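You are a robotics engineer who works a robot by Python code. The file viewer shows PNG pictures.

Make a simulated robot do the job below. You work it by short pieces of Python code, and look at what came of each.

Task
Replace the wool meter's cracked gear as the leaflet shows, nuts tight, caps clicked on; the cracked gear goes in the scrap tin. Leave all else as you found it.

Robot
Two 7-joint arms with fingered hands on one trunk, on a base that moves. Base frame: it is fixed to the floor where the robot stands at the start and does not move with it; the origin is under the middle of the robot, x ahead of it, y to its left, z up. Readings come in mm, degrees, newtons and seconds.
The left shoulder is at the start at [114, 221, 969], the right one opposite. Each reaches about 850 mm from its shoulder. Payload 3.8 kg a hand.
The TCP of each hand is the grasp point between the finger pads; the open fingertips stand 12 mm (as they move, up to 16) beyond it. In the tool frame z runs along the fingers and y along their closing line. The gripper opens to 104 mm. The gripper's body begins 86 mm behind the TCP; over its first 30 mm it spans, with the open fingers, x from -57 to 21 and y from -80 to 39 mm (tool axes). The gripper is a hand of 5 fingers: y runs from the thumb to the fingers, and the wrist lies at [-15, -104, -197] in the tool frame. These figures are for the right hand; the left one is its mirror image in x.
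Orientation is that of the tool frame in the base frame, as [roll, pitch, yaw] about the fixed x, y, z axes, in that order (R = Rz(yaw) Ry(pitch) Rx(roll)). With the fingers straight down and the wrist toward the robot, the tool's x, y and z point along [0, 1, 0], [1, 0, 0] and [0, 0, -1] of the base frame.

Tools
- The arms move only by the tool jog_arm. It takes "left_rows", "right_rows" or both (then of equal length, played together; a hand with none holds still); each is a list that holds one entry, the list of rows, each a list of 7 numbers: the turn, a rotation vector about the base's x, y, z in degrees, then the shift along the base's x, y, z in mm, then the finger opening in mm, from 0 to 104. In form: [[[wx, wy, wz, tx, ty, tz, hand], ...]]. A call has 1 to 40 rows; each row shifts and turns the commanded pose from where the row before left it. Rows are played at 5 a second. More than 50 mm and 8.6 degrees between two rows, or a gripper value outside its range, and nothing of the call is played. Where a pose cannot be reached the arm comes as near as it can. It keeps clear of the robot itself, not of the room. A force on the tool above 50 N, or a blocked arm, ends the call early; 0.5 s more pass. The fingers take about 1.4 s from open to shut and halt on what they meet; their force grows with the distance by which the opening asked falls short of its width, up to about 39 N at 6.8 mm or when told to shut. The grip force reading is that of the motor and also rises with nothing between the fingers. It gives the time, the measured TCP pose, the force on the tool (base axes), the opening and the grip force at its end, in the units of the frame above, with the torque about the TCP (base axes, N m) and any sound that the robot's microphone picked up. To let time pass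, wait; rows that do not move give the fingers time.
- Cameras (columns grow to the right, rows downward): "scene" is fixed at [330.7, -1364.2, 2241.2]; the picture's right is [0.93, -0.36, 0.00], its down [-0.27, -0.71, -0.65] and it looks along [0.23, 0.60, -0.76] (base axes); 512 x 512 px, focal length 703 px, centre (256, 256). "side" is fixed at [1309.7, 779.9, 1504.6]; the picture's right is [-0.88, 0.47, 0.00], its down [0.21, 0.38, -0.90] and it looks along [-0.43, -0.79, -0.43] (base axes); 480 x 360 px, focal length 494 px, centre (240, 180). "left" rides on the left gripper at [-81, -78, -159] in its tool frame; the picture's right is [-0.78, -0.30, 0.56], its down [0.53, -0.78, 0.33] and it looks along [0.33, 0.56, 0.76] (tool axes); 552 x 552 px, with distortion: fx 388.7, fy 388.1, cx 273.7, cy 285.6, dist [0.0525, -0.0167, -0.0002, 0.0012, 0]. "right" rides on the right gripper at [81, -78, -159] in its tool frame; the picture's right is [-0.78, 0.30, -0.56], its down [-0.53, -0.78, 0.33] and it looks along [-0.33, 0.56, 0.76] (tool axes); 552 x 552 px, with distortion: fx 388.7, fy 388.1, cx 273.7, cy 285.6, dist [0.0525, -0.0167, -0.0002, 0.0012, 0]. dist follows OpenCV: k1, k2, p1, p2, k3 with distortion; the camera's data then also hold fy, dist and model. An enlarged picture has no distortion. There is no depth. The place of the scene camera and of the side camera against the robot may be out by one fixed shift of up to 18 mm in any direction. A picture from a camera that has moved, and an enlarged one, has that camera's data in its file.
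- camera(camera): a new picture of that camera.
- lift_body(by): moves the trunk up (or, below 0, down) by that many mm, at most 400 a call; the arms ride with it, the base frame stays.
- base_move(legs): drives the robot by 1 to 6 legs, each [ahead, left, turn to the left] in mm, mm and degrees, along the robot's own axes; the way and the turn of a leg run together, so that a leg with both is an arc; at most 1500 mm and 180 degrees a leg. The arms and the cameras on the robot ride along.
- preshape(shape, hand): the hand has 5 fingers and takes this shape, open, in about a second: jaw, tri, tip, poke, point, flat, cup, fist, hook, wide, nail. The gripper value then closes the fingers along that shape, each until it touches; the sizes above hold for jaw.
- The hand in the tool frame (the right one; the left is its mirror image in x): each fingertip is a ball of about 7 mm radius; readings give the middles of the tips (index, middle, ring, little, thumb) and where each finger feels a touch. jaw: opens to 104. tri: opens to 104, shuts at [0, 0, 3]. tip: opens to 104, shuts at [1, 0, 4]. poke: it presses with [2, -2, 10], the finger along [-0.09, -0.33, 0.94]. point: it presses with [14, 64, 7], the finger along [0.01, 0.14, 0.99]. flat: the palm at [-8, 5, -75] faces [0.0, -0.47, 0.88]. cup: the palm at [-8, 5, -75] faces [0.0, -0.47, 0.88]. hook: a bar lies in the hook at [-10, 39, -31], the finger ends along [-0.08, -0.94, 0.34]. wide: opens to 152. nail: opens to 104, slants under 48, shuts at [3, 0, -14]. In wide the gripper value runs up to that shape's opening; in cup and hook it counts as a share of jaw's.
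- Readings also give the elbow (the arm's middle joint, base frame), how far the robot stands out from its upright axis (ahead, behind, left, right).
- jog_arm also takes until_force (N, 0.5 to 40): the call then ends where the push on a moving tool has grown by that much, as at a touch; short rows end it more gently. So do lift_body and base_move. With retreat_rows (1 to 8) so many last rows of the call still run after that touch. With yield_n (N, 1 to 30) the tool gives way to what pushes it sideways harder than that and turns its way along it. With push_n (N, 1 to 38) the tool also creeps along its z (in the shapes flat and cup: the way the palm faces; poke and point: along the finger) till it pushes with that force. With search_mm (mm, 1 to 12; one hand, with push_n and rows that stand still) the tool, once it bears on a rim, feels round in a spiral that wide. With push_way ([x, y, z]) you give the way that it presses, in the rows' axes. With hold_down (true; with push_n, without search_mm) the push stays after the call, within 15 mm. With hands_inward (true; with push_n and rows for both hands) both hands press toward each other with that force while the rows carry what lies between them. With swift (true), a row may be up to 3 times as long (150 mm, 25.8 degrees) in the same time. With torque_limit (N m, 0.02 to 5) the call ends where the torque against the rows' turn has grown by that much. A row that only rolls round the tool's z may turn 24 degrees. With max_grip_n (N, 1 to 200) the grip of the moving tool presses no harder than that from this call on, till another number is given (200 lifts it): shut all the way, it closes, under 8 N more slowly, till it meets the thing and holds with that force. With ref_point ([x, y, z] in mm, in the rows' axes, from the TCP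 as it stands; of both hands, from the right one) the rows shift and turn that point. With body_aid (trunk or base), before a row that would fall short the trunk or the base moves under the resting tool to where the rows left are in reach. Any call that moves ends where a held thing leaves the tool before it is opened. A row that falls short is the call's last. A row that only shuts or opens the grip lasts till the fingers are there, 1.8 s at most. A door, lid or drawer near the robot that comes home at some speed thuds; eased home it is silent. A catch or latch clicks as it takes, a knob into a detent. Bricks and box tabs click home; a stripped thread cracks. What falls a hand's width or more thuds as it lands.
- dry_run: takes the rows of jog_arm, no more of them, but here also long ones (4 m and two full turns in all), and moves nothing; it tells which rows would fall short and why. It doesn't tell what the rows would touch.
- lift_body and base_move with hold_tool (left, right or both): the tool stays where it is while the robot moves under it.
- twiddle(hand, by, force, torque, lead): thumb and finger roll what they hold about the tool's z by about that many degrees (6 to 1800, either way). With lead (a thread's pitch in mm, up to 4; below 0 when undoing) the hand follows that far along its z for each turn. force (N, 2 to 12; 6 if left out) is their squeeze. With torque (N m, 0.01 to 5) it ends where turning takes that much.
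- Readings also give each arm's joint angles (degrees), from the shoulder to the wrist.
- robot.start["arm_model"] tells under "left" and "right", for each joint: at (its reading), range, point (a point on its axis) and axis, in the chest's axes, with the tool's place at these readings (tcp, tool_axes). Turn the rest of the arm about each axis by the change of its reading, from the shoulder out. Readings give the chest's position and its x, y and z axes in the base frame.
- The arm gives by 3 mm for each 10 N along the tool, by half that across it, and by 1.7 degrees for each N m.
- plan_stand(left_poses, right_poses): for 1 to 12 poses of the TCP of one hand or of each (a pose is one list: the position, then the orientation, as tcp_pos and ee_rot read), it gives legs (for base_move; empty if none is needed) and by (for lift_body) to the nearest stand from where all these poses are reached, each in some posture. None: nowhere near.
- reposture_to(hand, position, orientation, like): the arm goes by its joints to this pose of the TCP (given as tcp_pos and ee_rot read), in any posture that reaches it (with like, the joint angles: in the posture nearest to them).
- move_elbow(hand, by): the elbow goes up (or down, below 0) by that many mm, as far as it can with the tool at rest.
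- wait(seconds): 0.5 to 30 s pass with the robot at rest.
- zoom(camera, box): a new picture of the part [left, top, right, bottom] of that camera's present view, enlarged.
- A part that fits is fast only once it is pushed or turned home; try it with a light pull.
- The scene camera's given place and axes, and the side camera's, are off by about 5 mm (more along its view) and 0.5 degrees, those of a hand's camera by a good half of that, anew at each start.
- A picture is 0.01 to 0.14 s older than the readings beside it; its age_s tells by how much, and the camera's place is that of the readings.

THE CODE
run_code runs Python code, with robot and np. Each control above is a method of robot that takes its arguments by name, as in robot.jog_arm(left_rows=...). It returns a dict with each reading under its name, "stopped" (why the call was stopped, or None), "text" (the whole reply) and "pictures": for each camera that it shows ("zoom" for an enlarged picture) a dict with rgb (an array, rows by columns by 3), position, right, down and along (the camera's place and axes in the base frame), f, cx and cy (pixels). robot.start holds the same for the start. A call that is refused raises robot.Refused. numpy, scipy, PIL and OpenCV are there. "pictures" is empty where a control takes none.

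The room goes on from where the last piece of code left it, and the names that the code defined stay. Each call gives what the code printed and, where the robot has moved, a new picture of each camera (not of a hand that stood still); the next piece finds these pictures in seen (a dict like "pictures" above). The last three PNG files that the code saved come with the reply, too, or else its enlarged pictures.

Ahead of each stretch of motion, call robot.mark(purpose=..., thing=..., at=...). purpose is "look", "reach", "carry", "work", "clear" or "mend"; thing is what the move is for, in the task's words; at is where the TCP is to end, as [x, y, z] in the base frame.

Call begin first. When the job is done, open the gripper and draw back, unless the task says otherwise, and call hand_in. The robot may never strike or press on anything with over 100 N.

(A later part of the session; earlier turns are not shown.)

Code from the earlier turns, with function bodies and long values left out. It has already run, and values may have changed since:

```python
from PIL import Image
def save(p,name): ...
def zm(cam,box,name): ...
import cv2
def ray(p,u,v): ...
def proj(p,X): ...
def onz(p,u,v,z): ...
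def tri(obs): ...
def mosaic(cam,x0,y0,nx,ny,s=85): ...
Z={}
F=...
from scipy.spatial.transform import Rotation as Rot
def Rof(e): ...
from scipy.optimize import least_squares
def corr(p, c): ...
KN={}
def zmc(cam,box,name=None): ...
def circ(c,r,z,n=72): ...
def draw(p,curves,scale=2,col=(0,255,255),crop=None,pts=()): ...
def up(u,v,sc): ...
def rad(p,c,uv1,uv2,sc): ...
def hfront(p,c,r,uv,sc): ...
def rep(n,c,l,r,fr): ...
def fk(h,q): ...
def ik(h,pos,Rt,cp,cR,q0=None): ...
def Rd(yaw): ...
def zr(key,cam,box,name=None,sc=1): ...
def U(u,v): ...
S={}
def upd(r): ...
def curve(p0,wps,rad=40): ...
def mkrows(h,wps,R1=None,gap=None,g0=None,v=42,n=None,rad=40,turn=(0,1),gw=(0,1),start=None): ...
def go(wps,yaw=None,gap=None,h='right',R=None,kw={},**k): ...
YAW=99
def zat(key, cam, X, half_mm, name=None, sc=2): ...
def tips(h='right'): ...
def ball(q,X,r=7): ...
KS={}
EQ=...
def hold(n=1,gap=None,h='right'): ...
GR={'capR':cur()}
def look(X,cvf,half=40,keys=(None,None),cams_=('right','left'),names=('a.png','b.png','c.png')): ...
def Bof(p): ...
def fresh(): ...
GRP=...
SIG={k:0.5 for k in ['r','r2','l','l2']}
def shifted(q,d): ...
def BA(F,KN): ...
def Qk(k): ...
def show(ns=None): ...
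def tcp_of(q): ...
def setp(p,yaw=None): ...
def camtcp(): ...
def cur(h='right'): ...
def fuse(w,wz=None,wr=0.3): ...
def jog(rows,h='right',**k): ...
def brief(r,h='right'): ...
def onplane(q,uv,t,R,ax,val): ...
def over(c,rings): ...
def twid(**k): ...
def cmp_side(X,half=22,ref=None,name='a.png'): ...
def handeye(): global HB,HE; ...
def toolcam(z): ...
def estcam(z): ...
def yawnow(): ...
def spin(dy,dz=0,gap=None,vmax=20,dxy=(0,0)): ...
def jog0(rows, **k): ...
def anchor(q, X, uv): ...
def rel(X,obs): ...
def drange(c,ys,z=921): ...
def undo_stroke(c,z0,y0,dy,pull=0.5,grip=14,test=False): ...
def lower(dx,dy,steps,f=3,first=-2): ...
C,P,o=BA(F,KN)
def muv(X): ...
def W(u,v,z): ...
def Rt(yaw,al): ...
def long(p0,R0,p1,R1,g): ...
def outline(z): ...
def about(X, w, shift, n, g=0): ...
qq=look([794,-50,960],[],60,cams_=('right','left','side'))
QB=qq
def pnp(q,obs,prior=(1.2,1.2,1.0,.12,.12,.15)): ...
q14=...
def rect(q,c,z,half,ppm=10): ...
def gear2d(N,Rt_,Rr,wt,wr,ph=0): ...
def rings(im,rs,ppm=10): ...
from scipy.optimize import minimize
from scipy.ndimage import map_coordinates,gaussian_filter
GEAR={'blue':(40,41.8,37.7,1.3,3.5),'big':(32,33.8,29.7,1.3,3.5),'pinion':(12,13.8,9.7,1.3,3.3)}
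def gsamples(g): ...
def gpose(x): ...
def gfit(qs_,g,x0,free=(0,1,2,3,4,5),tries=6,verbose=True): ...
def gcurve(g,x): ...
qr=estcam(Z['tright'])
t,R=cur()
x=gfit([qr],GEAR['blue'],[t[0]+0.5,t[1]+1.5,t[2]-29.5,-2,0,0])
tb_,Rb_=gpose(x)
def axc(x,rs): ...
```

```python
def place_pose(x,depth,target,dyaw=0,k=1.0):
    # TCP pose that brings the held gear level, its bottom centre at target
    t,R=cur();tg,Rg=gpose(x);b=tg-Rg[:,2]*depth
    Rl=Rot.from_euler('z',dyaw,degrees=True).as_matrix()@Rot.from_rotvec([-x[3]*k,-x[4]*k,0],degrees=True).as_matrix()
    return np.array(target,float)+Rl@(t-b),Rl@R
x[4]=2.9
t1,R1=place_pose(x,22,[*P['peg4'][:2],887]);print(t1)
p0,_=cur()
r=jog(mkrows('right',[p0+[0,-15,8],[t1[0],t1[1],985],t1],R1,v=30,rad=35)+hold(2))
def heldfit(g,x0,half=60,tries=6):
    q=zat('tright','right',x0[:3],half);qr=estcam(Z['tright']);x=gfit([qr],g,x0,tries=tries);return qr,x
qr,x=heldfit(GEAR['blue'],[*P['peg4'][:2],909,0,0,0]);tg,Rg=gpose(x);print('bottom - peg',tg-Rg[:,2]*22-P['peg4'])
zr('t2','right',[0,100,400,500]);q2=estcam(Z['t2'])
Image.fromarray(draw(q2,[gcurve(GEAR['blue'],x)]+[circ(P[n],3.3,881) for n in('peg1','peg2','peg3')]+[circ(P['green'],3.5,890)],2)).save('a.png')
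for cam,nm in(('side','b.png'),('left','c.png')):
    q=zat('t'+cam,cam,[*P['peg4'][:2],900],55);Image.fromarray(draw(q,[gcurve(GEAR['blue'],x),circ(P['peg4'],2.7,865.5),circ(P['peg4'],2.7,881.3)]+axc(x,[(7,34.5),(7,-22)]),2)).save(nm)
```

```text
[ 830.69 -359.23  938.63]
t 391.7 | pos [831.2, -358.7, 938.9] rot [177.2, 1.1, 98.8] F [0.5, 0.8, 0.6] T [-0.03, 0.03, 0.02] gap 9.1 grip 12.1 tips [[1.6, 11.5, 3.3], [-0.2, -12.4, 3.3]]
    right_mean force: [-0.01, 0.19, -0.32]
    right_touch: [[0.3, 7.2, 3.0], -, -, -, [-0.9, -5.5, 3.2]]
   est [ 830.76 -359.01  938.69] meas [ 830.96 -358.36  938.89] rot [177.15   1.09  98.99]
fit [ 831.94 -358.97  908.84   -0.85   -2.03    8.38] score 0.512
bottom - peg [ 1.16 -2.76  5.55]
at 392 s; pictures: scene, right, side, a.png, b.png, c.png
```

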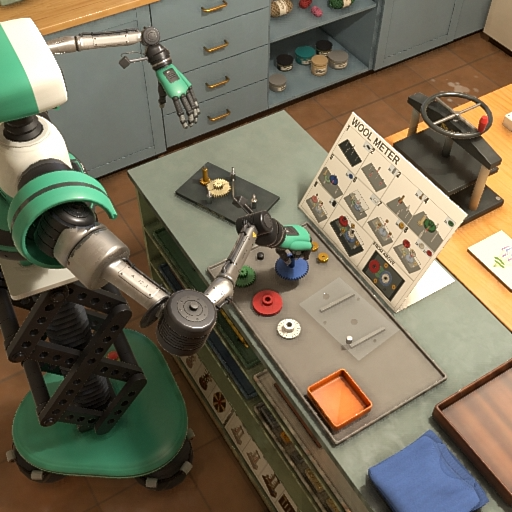

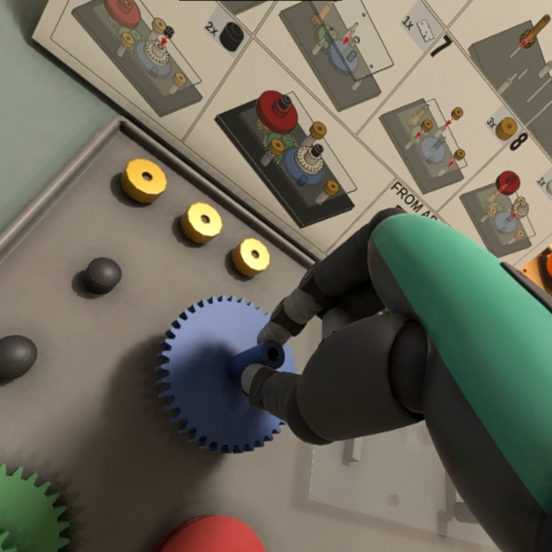

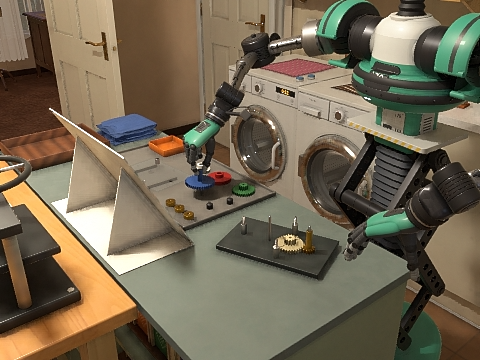

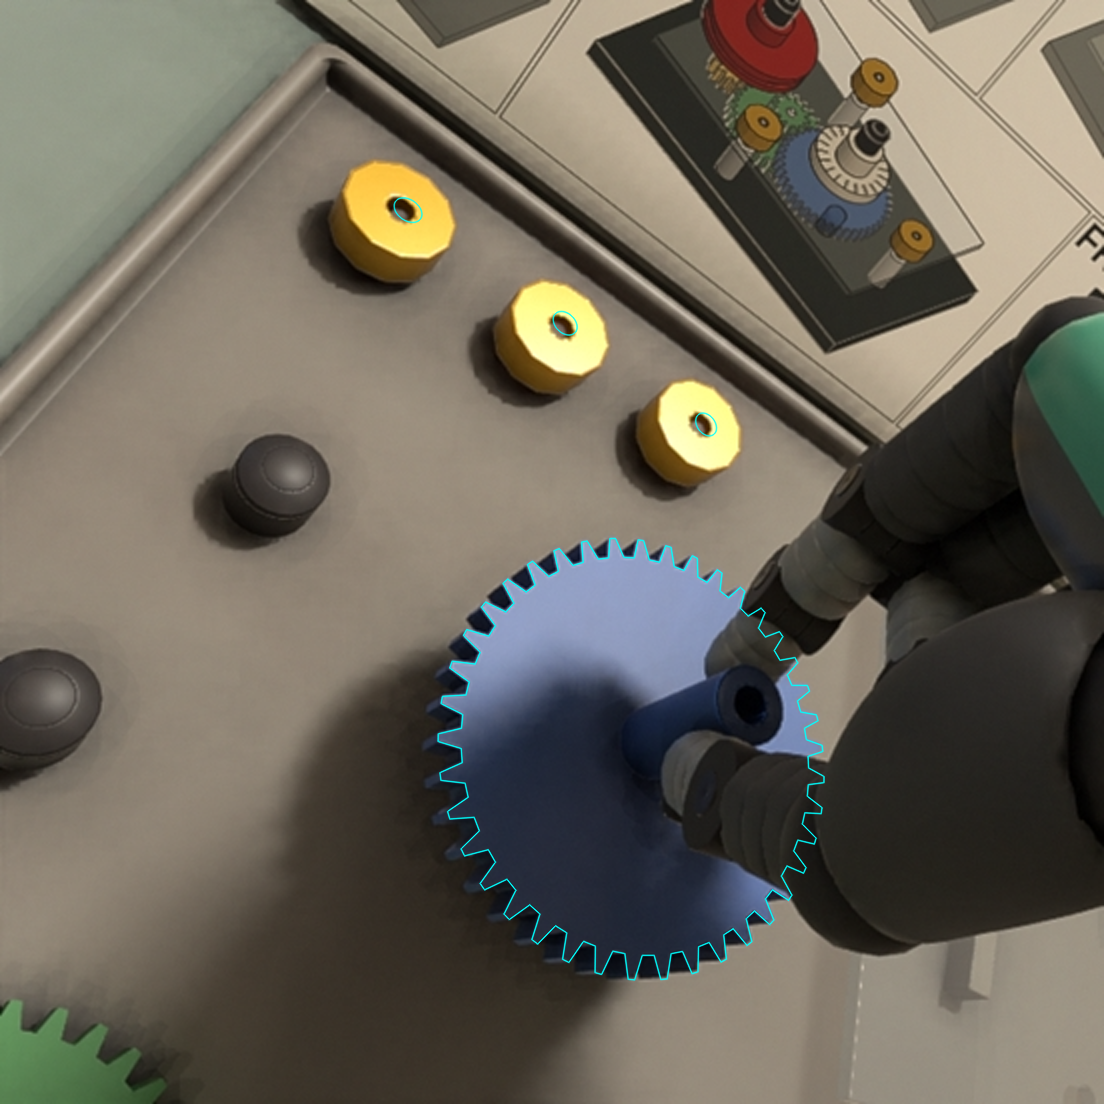

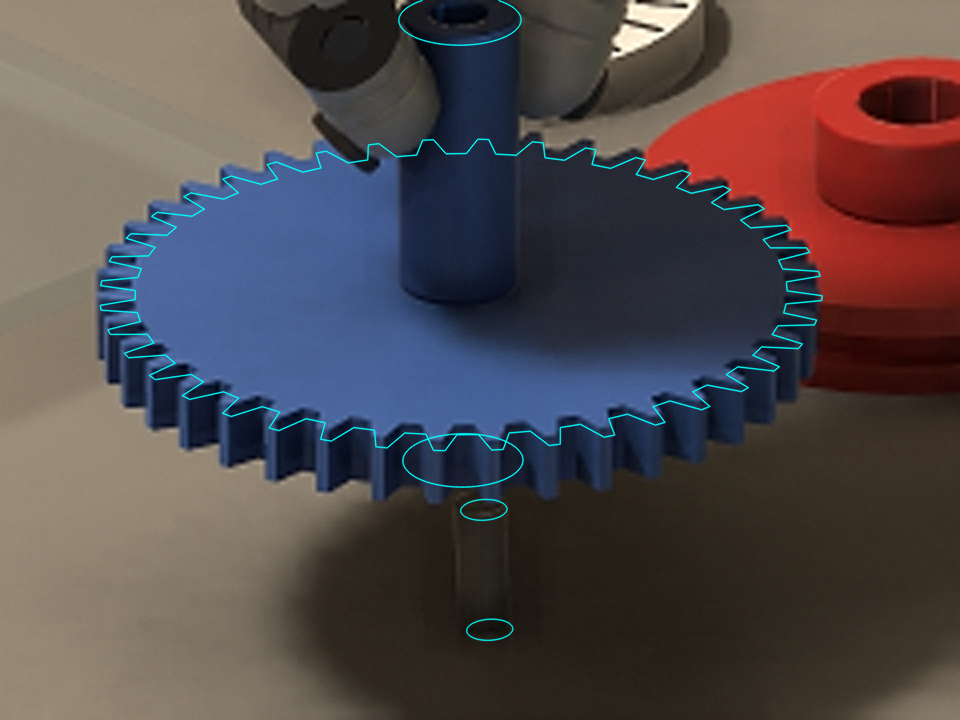

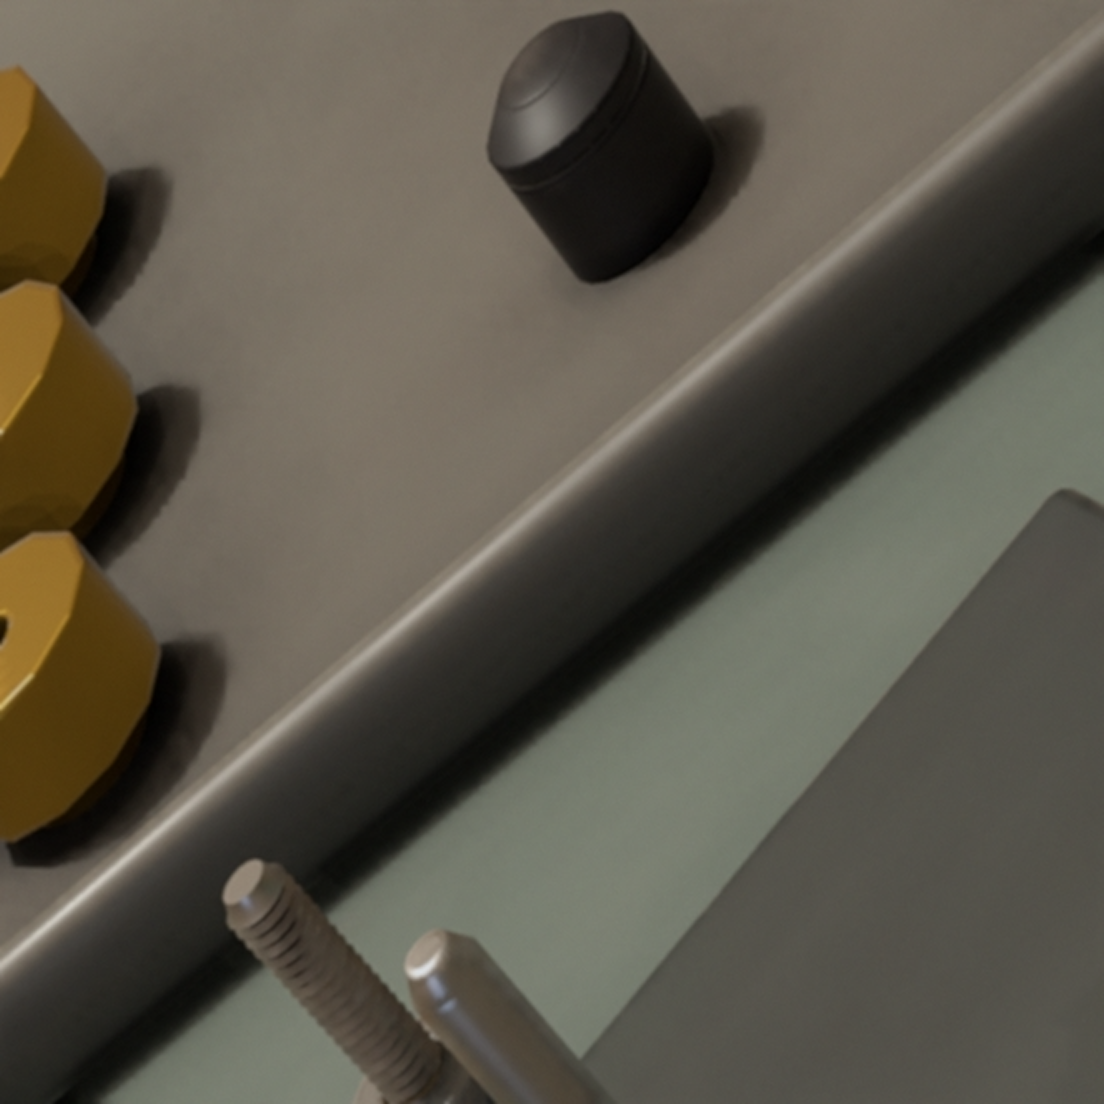

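```python
b=tg-Rg[:,2]*22
r=jog0(about(b,[0.7,1.6,0],[-1.1,2.8,-3],3)+hold(2,0))
def chk(g,x0,depth,tgt,half=55,cams__=('side',)):
    qr,x=heldfit(g,x0);tg,Rg=gpose(x);print('bottom - target',tg-Rg[:,2]*depth-tgt)
    Image.fromarray(draw(qr,[gcurve(g,x)],2)).save('a.png');out=[]
    for cam,nm in zip(cams__,('b.png','c.png')):
        q=zat('t'+cam,cam,[tgt[0],tgt[1],x[2]-8],half);out.append(q)
        Image.fromarray(draw(q,[gcurve(g,x),circ(tgt,2.7,tgt[2]-16),circ(tgt,2.7,tgt[2])]+axc(x,[(3.3,-depth)]),2)).save(nm)
    return x,out
x,qq=chk(GEAR['blue'],[*P['peg4'][:2],906,0,0,0],22,P['peg4'])
```

```text
t 392.8 | pos [831.9, -357.3, 936.6] rot [178.6, 0.2, 98.8] F [-0.6, -0.8, -0.2] T [-0.04, -0.02, -0.01] gap 9.1 grip 12.0 tips [[1.6, 11.5, 3.3], [-0.2, -12.4, 3.3]]
    right_mean force: [0.33, 0.21, -0.34]
    right_touch: [[0.7, 6.9, 3.6], -, -, -, [-0.1, -5.8, 3.0]]
fit [ 831.44 -356.46  905.96   -0.25   -0.51    8.43] score 0.513
bottom - target [ 0.07 -0.02  2.65]
at 393 s; pictures: scene, side, a.png, b.png
```

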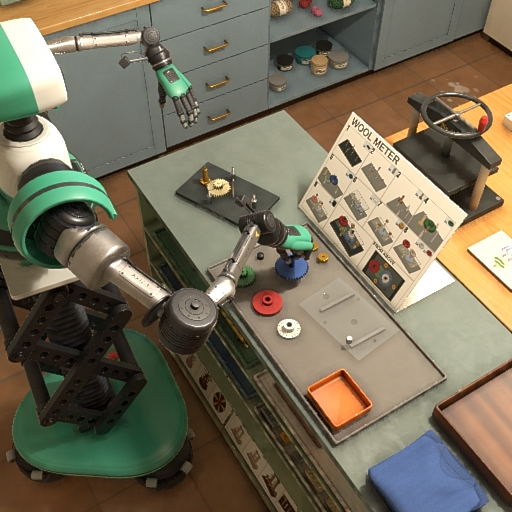

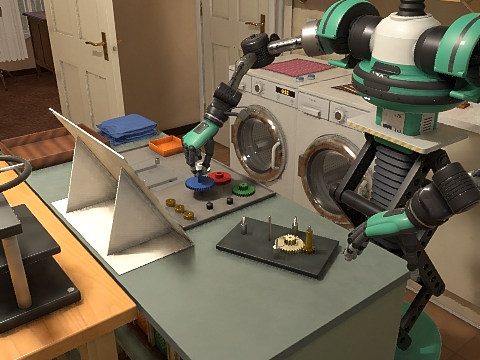

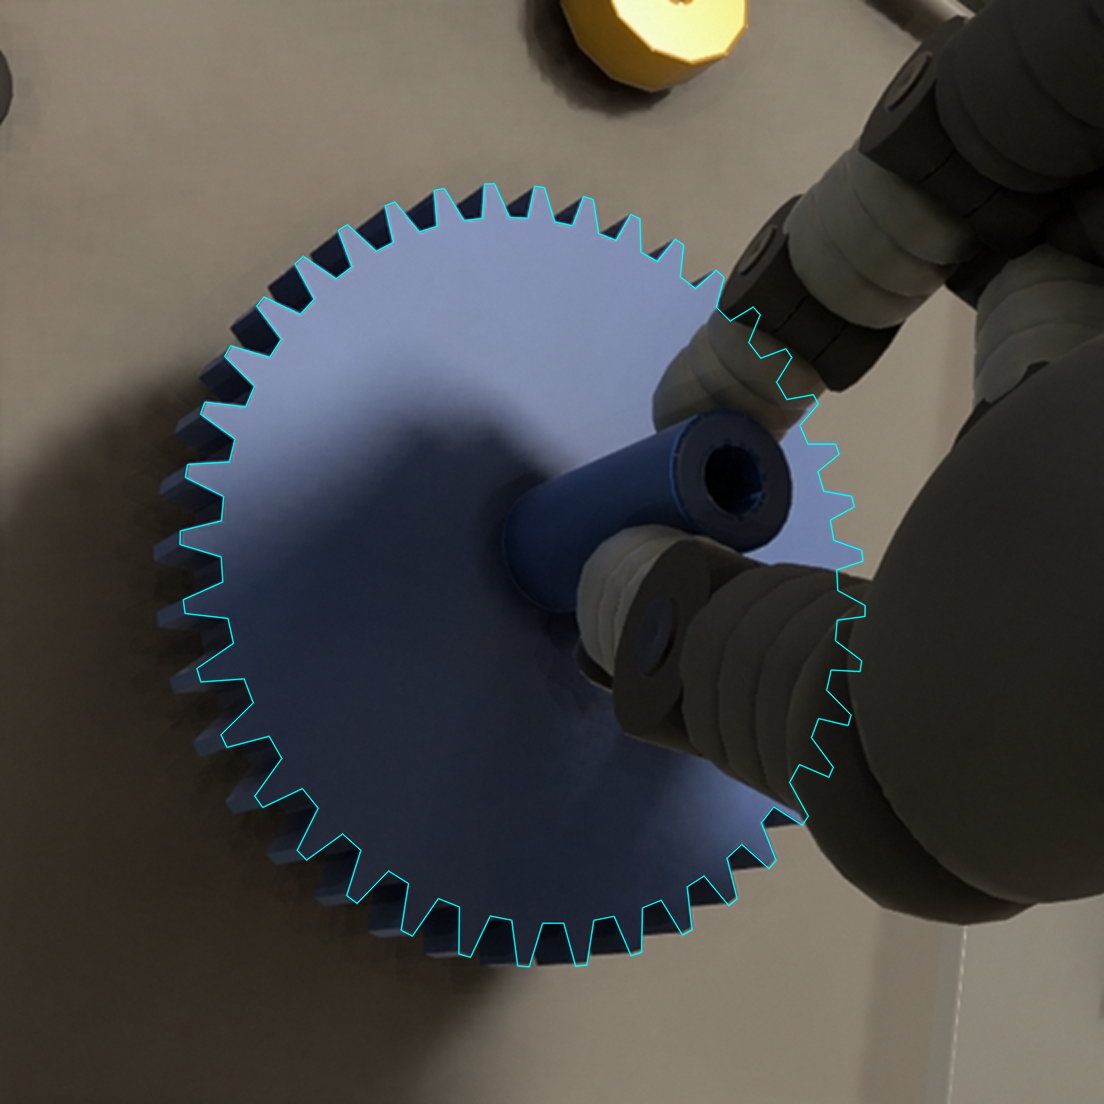

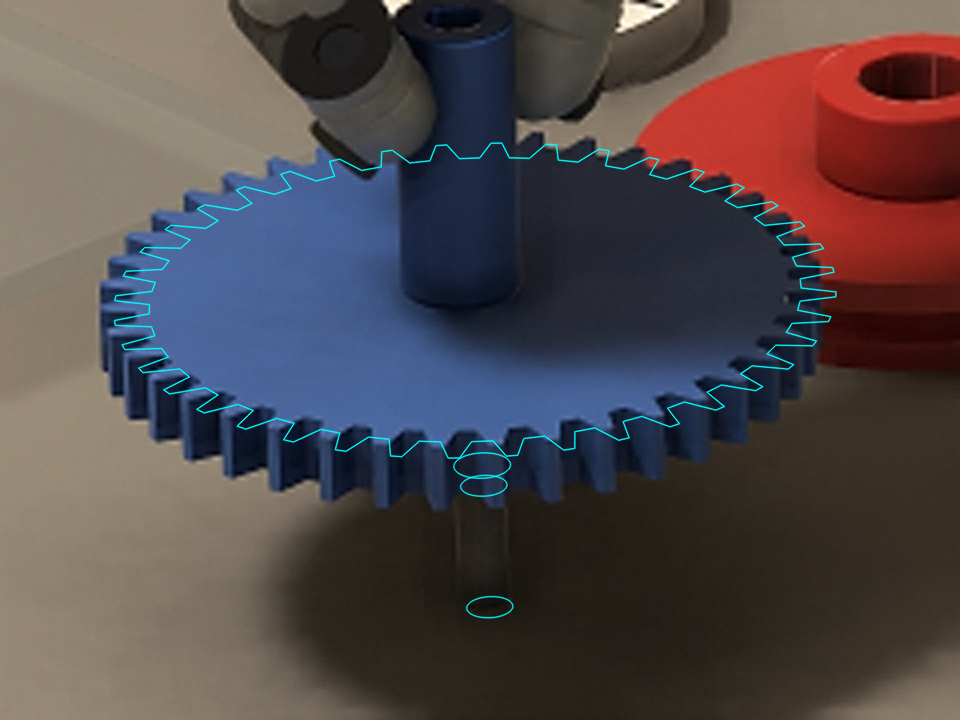

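```python
r=lower(-0.2,0.1,[1]*3+[2]*6+[1.2]*4,f=2.5,first=-1)
x,qq=chk(GEAR['blue'],[*P['peg4'][:2],cur()[0][2]-29.7,0,0,0],22,P['peg4'])
```

```text
t 394.7 | pos [830.2, -356.4, 931.2] rot [178.6, 0.2, 98.8] F [-0.9, 0.6, 0.2] T [0.0, 0.01, -0.01] gap 9.3 grip 11.6 tips [[1.3, 10.9, 4.5], [-0.1, -11.2, 3.0]]
    right_touch: [[1.4, 6.9, 2.8], -, -, -, [0.7, -6.0, 2.6]]
    stopped in row 7 (right hand): the force on the tool changed by as much as was asked; the commanded pose now lies on the row's line, as far along as the tool got
   est [ 830.68 -356.29  931.31] meas [ 830.68 -356.29  931.31] rot [178.61   0.16  98.94]
fit [ 830.88 -355.74  901.98   -0.21    0.1     2.03] score 0.506
bottom - target [-0.72  0.71 -1.33]
at 395 s; pictures: scene, right, side, a.png, b.png
```

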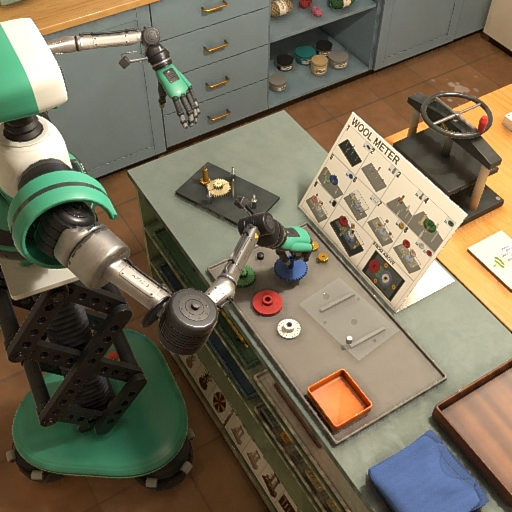

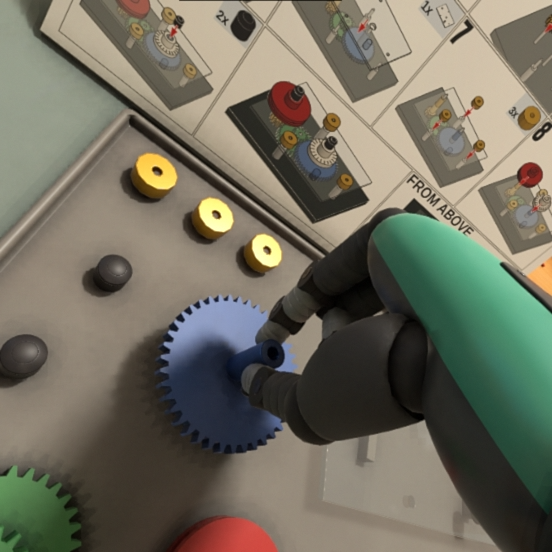

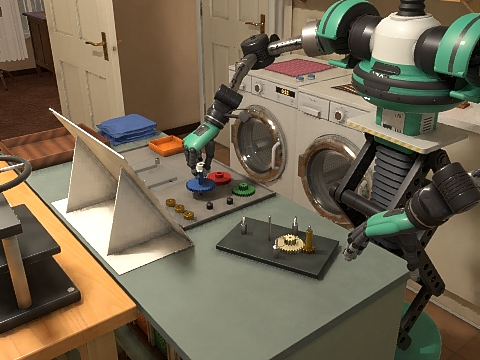

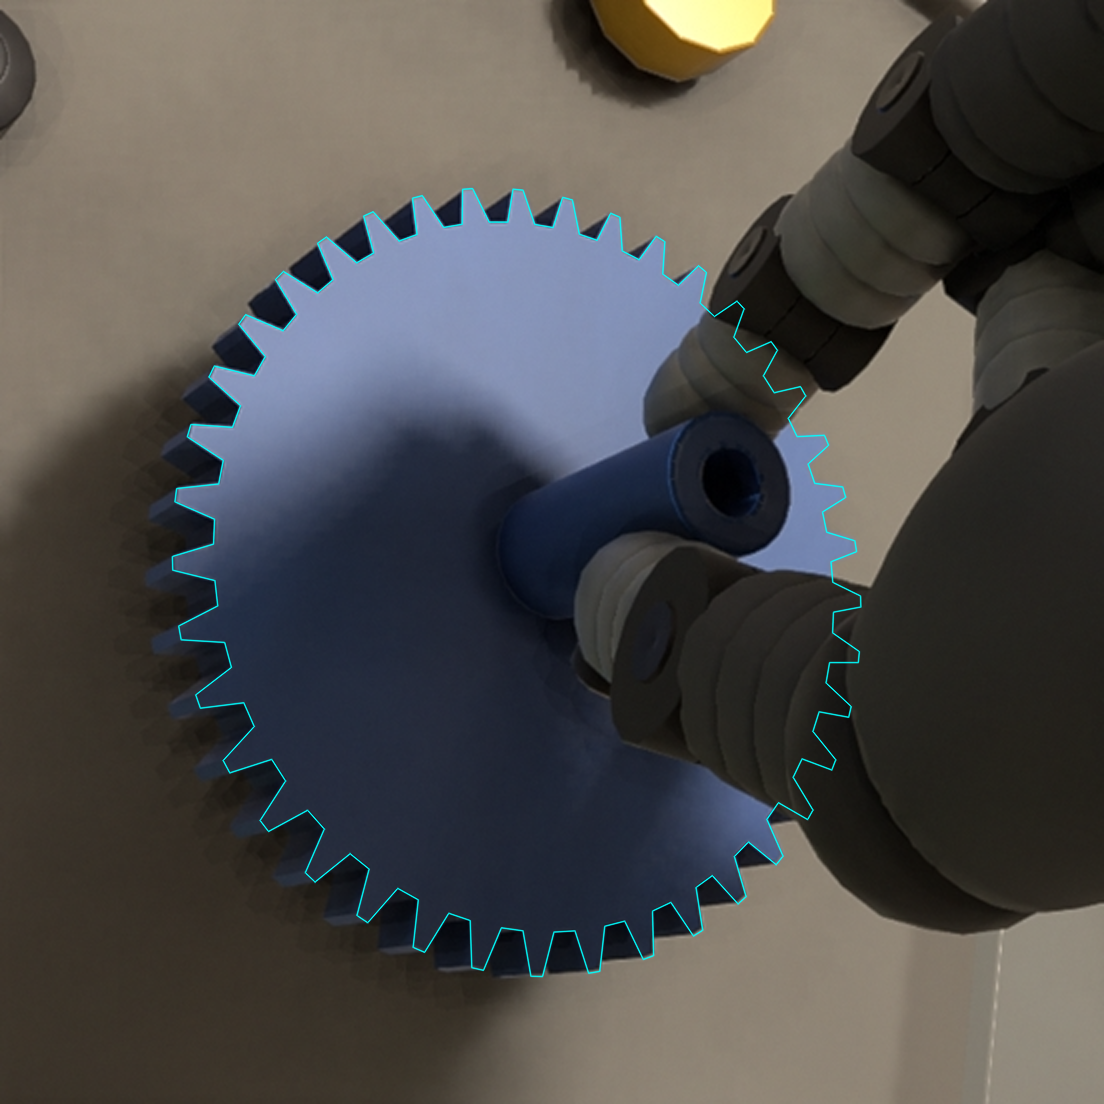

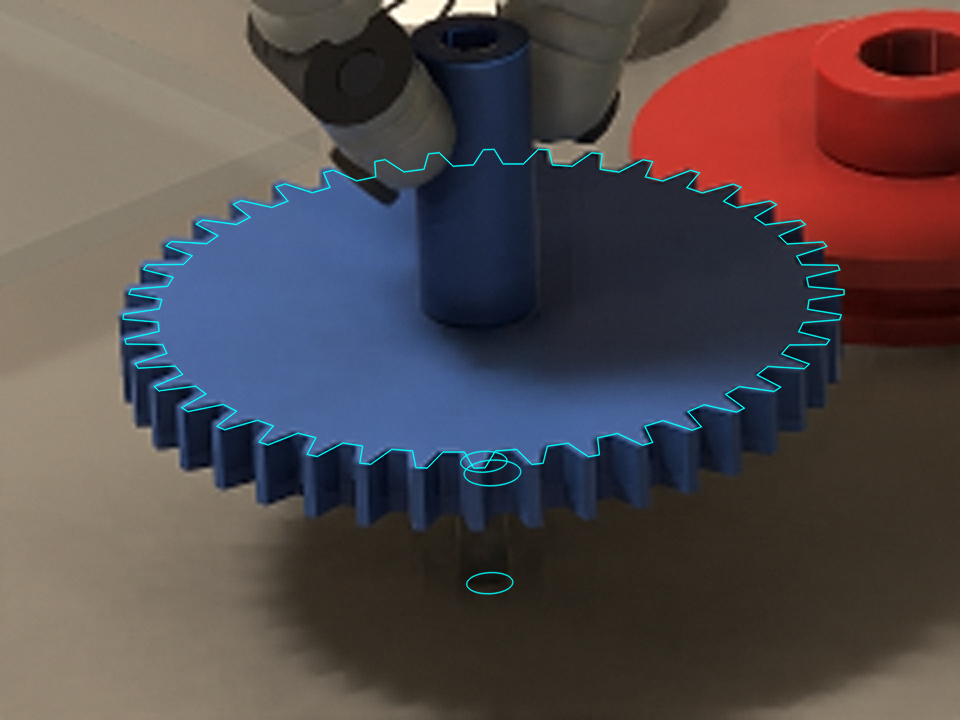

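```python
r=jog([[0,0,0,0.4,-0.35,0,0]]*2+[[0,0,0,0,0,0,0]]+[[0,0,0,0,0,-1,0]]*2+[[0,0,0,0,0,-2,0]]*5+[[0,0,0,0,0,-1,0]]*5,until_force=3)
x,qq=chk(GEAR['blue'],[*P['peg4'][:2],cur()[0][2]-29.7,0,0,0],22,P['peg4'])
```

```text
t 396.6 | pos [830.7, -357.6, 929.4] rot [178.6, 0.2, 98.8] F [0.0, 0.3, 1.5] T [-0.01, 0.01, -0.02] gap 9.4 grip 12.0 tips [[1.3, 10.9, 4.5], [1.3, -11.2, 3.6]]
    right_touch: [[1.9, 6.9, 2.9], -, -, -, [0.8, -5.9, 2.9]]
    stopped in row 7 (right hand): the force on the tool changed by as much as was asked; the commanded pose now lies on the row's line, as far along as the tool got
   est [ 831.07 -357.07  929.52] meas [ 831.07 -357.07  929.52] rot [178.61   0.17  98.9 ]
fit [ 831.07 -355.7   900.24    0.14    0.29    0.42] score 0.504
bottom - target [-0.6   0.89 -3.07]
at 397 s; pictures: scene, side, a.png, b.png
```

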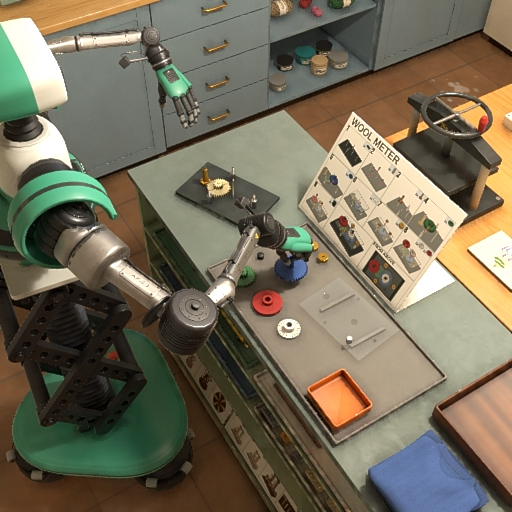

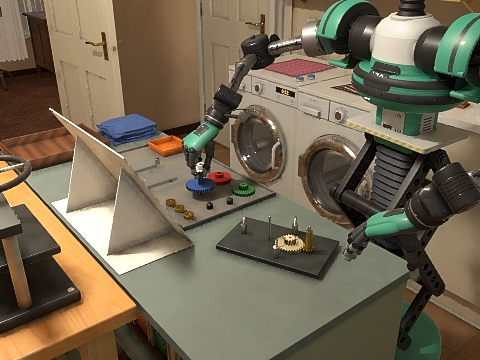

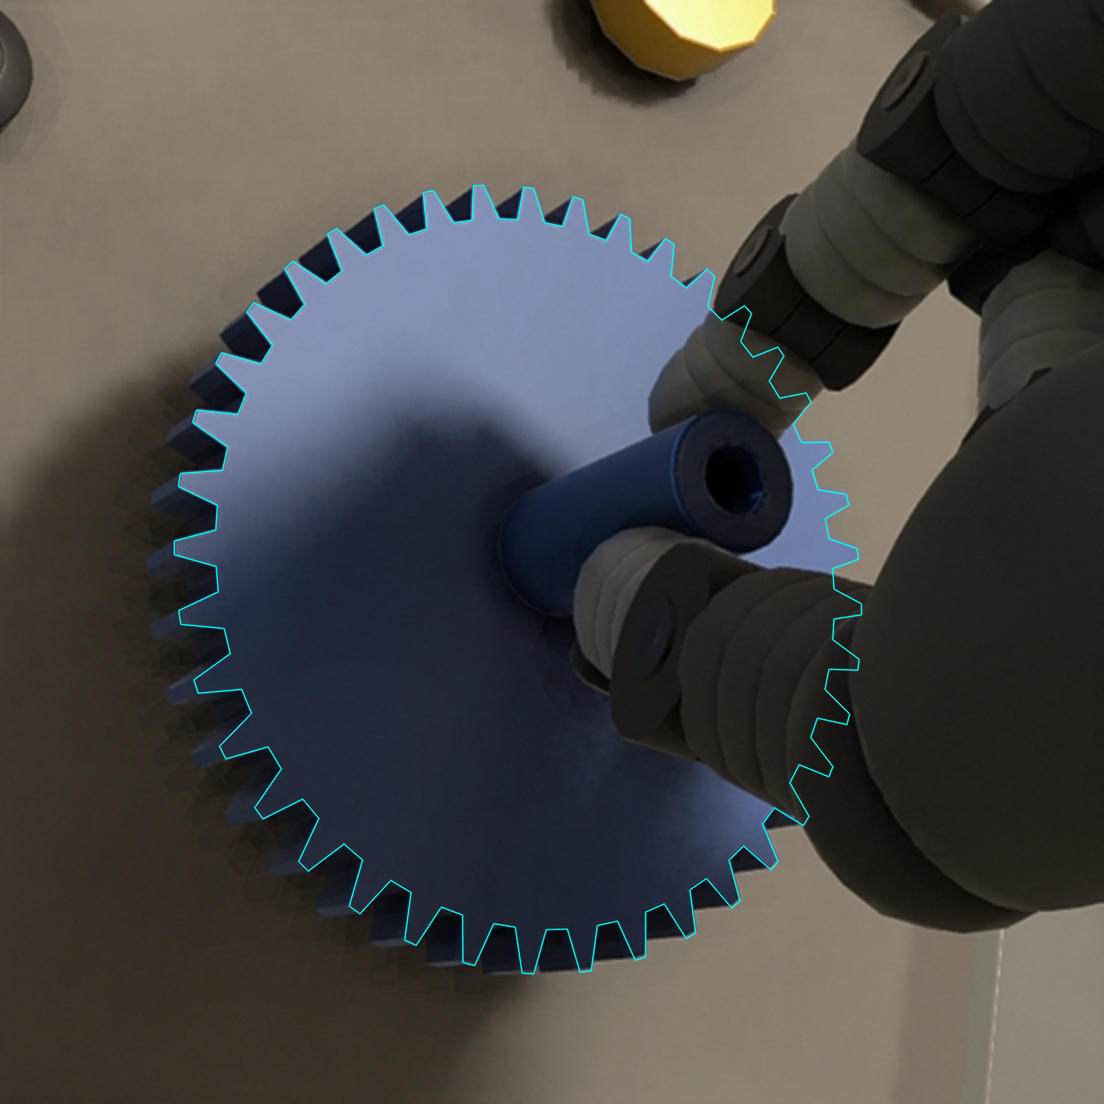

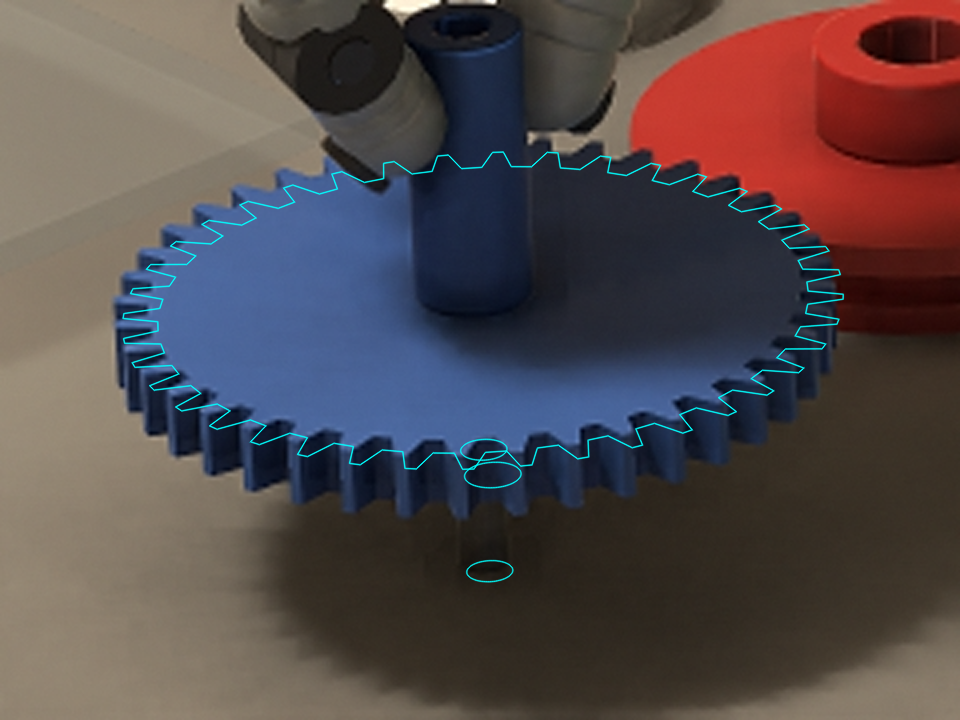

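```python
zr('r15','right',[0,120,432,552]);GRP['r15']='g9'
q=corr(Z['r15'],C['right'])
Image.fromarray(draw(q,[],2)).save('a.png')
zr('r16','right',[0,230,160,390],'b.png',2);GRP['r16']='g9'
zr('sc3','scene',[235,225,335,325],'c.png',2)
```

```text
at 397 s; pictures: a.png, b.png, c.png
```

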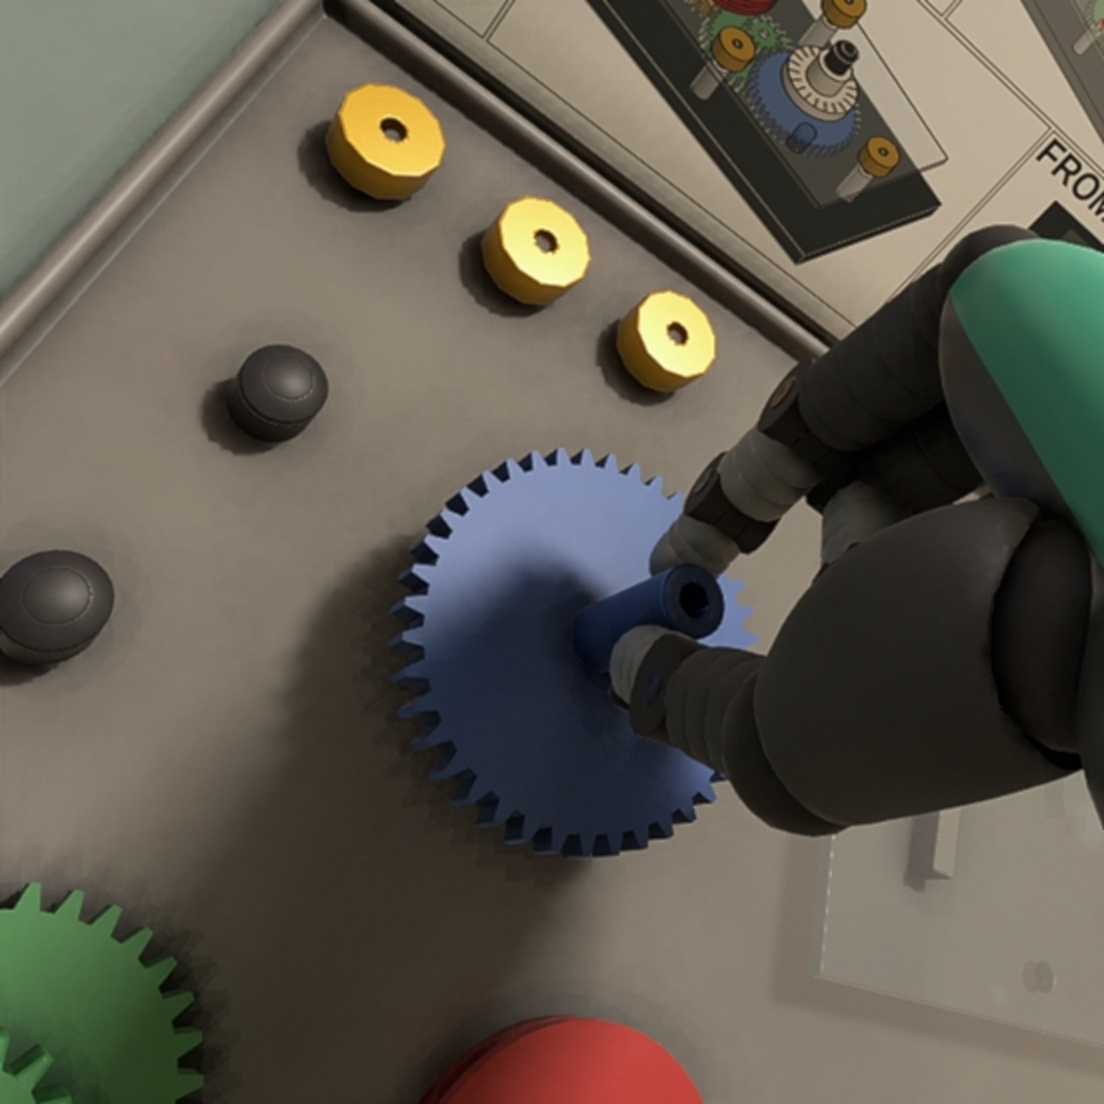

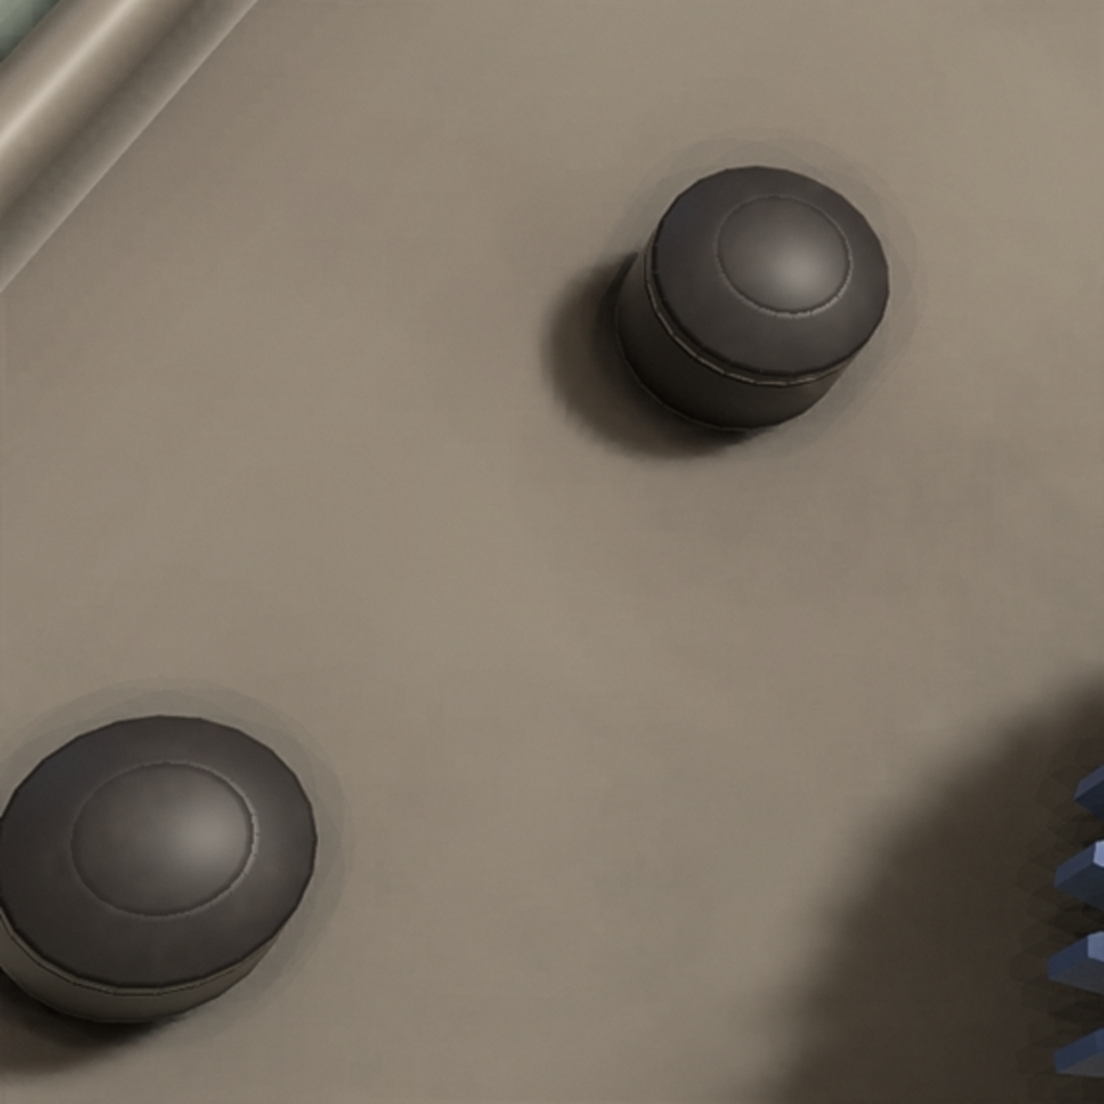

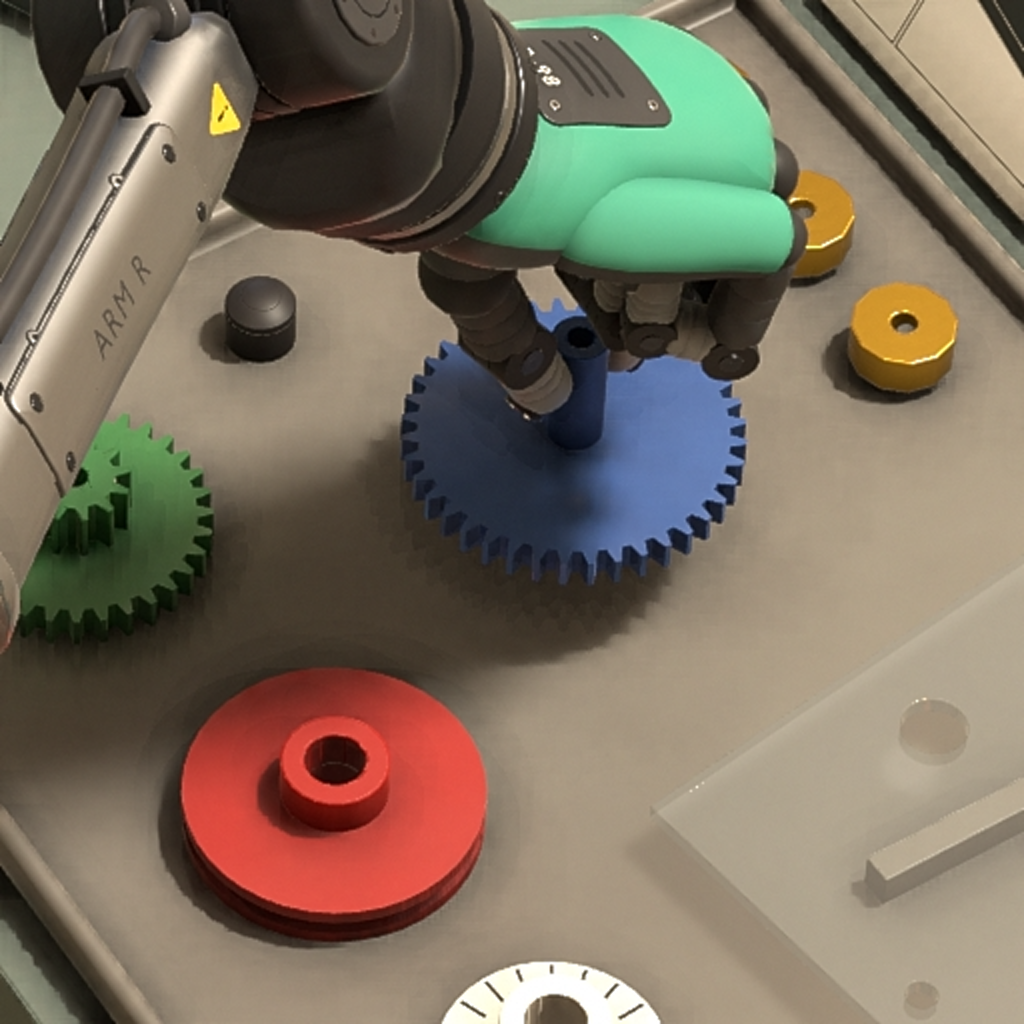

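```python
print(C); print(EQ); print(KN); print(KS); print(SIG)
X=np.array([831.5,-356.5,890])
q1=zat('tright','right',X,70,'a.png');q2=zat('tside','side',X,60,'b.png');q3=zat('tscene','scene',X,110,'c.png')
print({k:S[k] for k in S if 'right' in k})
```

```text
{'scene': array([  0.1 ,   0.48,   0.16,   4.44, -15.78,   5.15]), 'side': array([ -0.08,  -0.32,   0.47,  -1.94,   2.51, -12.13]), 'right': array([ 0.33,  0.15, -0.24, -1.37,  1.82,  3.63]), 'left': array([ 0.29,  0.1 , -0.1 ,  0.47, -1.7 , -3.53])}
[('nutA', 'nutB'), ('nutA', 'nutC'), ('c1', 'c2'), ('c1', 'c3'), ('c1', 'c4'), ('peg1', 'peg2'), ('peg1', 'peg3'), ('tray1', 'tray2'), ('pinR', 'pinD')]
{'lth': array([460.9, 208.6, 995.7]), 'rth': array([ 409.5, -193.2, 1043.8]), 'lix': array([577.6, 203.2, 994.4]), 'ix1': array([767.  ,  35.28, 971.6 ]), 'th1': array([708.75,  25.95, 972.7 ])}
{'ix1': 1.0, 'th1': 1.0}
{'r': 0.5, 'r2': 0.5, 'l': 0.5, 'l2': 0.5}
{'right_tcp_pos': [830.7, -357.6, 929.4], 'right_ee_rot': [178.6, 0.2, 98.8], 'right_ft_force': [0.0, 0.3, 1.5], 'right_torque': [-0.01, 0.01, -0.02], 'right_finger_gap': 9.4, 'right_grasp_force': 12.0, 'right_shape': 'tip', 'right_fingertips': [[1.3, 10.9, 4.5], [-7.7, -1.6, -58.6], [-24.8, -4.6, -64.7], [-36.8, -5.5, -70.9], [1.3, -11.2, 3.6]], 'right_joint angles': [60.1, 62.8, -75.8, 108.7, 41.1, -54.4, 53.6], 'right_elbow': [499.4, -619.9, 1186.8], "right joints allow a turn about the tool's z of": [140.0, -190.0], 'right_touch': [[1.9, 6.9, 2.9], None, None, None, [0.8, -5.9, 2.9]], 'stopped in row 8 (right hand)': "the force on the tool changed by as much as was asked; the commanded pose now lies on the row's line, as far along as the tool got", 'stopped in row 6 (right hand)': "the force on the tool changed by as much as was asked; the commanded pose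 now lies on the row's line, as far along as the tool got", 'stopped in row 7 (right hand)': "the force on the tool changed by as much as was asked; the commanded pose now lies on the row's line, as far along as the tool got", 'right_mean force': [0.33, 0.21, -0.34], 'stopped in row 12 (right hand)': "the force on the tool changed by as much as was asked; the commanded pose now lies on the row's line, as far along as the tool got", 'stopped in row 5 (right hand)': "the force on the tool changed by as much as was asked; the commanded pose now lies on the row's line, as far along as the tool got", 'stopped in row 13 (right hand)': "the force on the tool changed by as much as was asked; the commanded pose now lies on the row's line, as far along as the tool got"}
at 397 s; pictures: a.png, b.png, c.png
```

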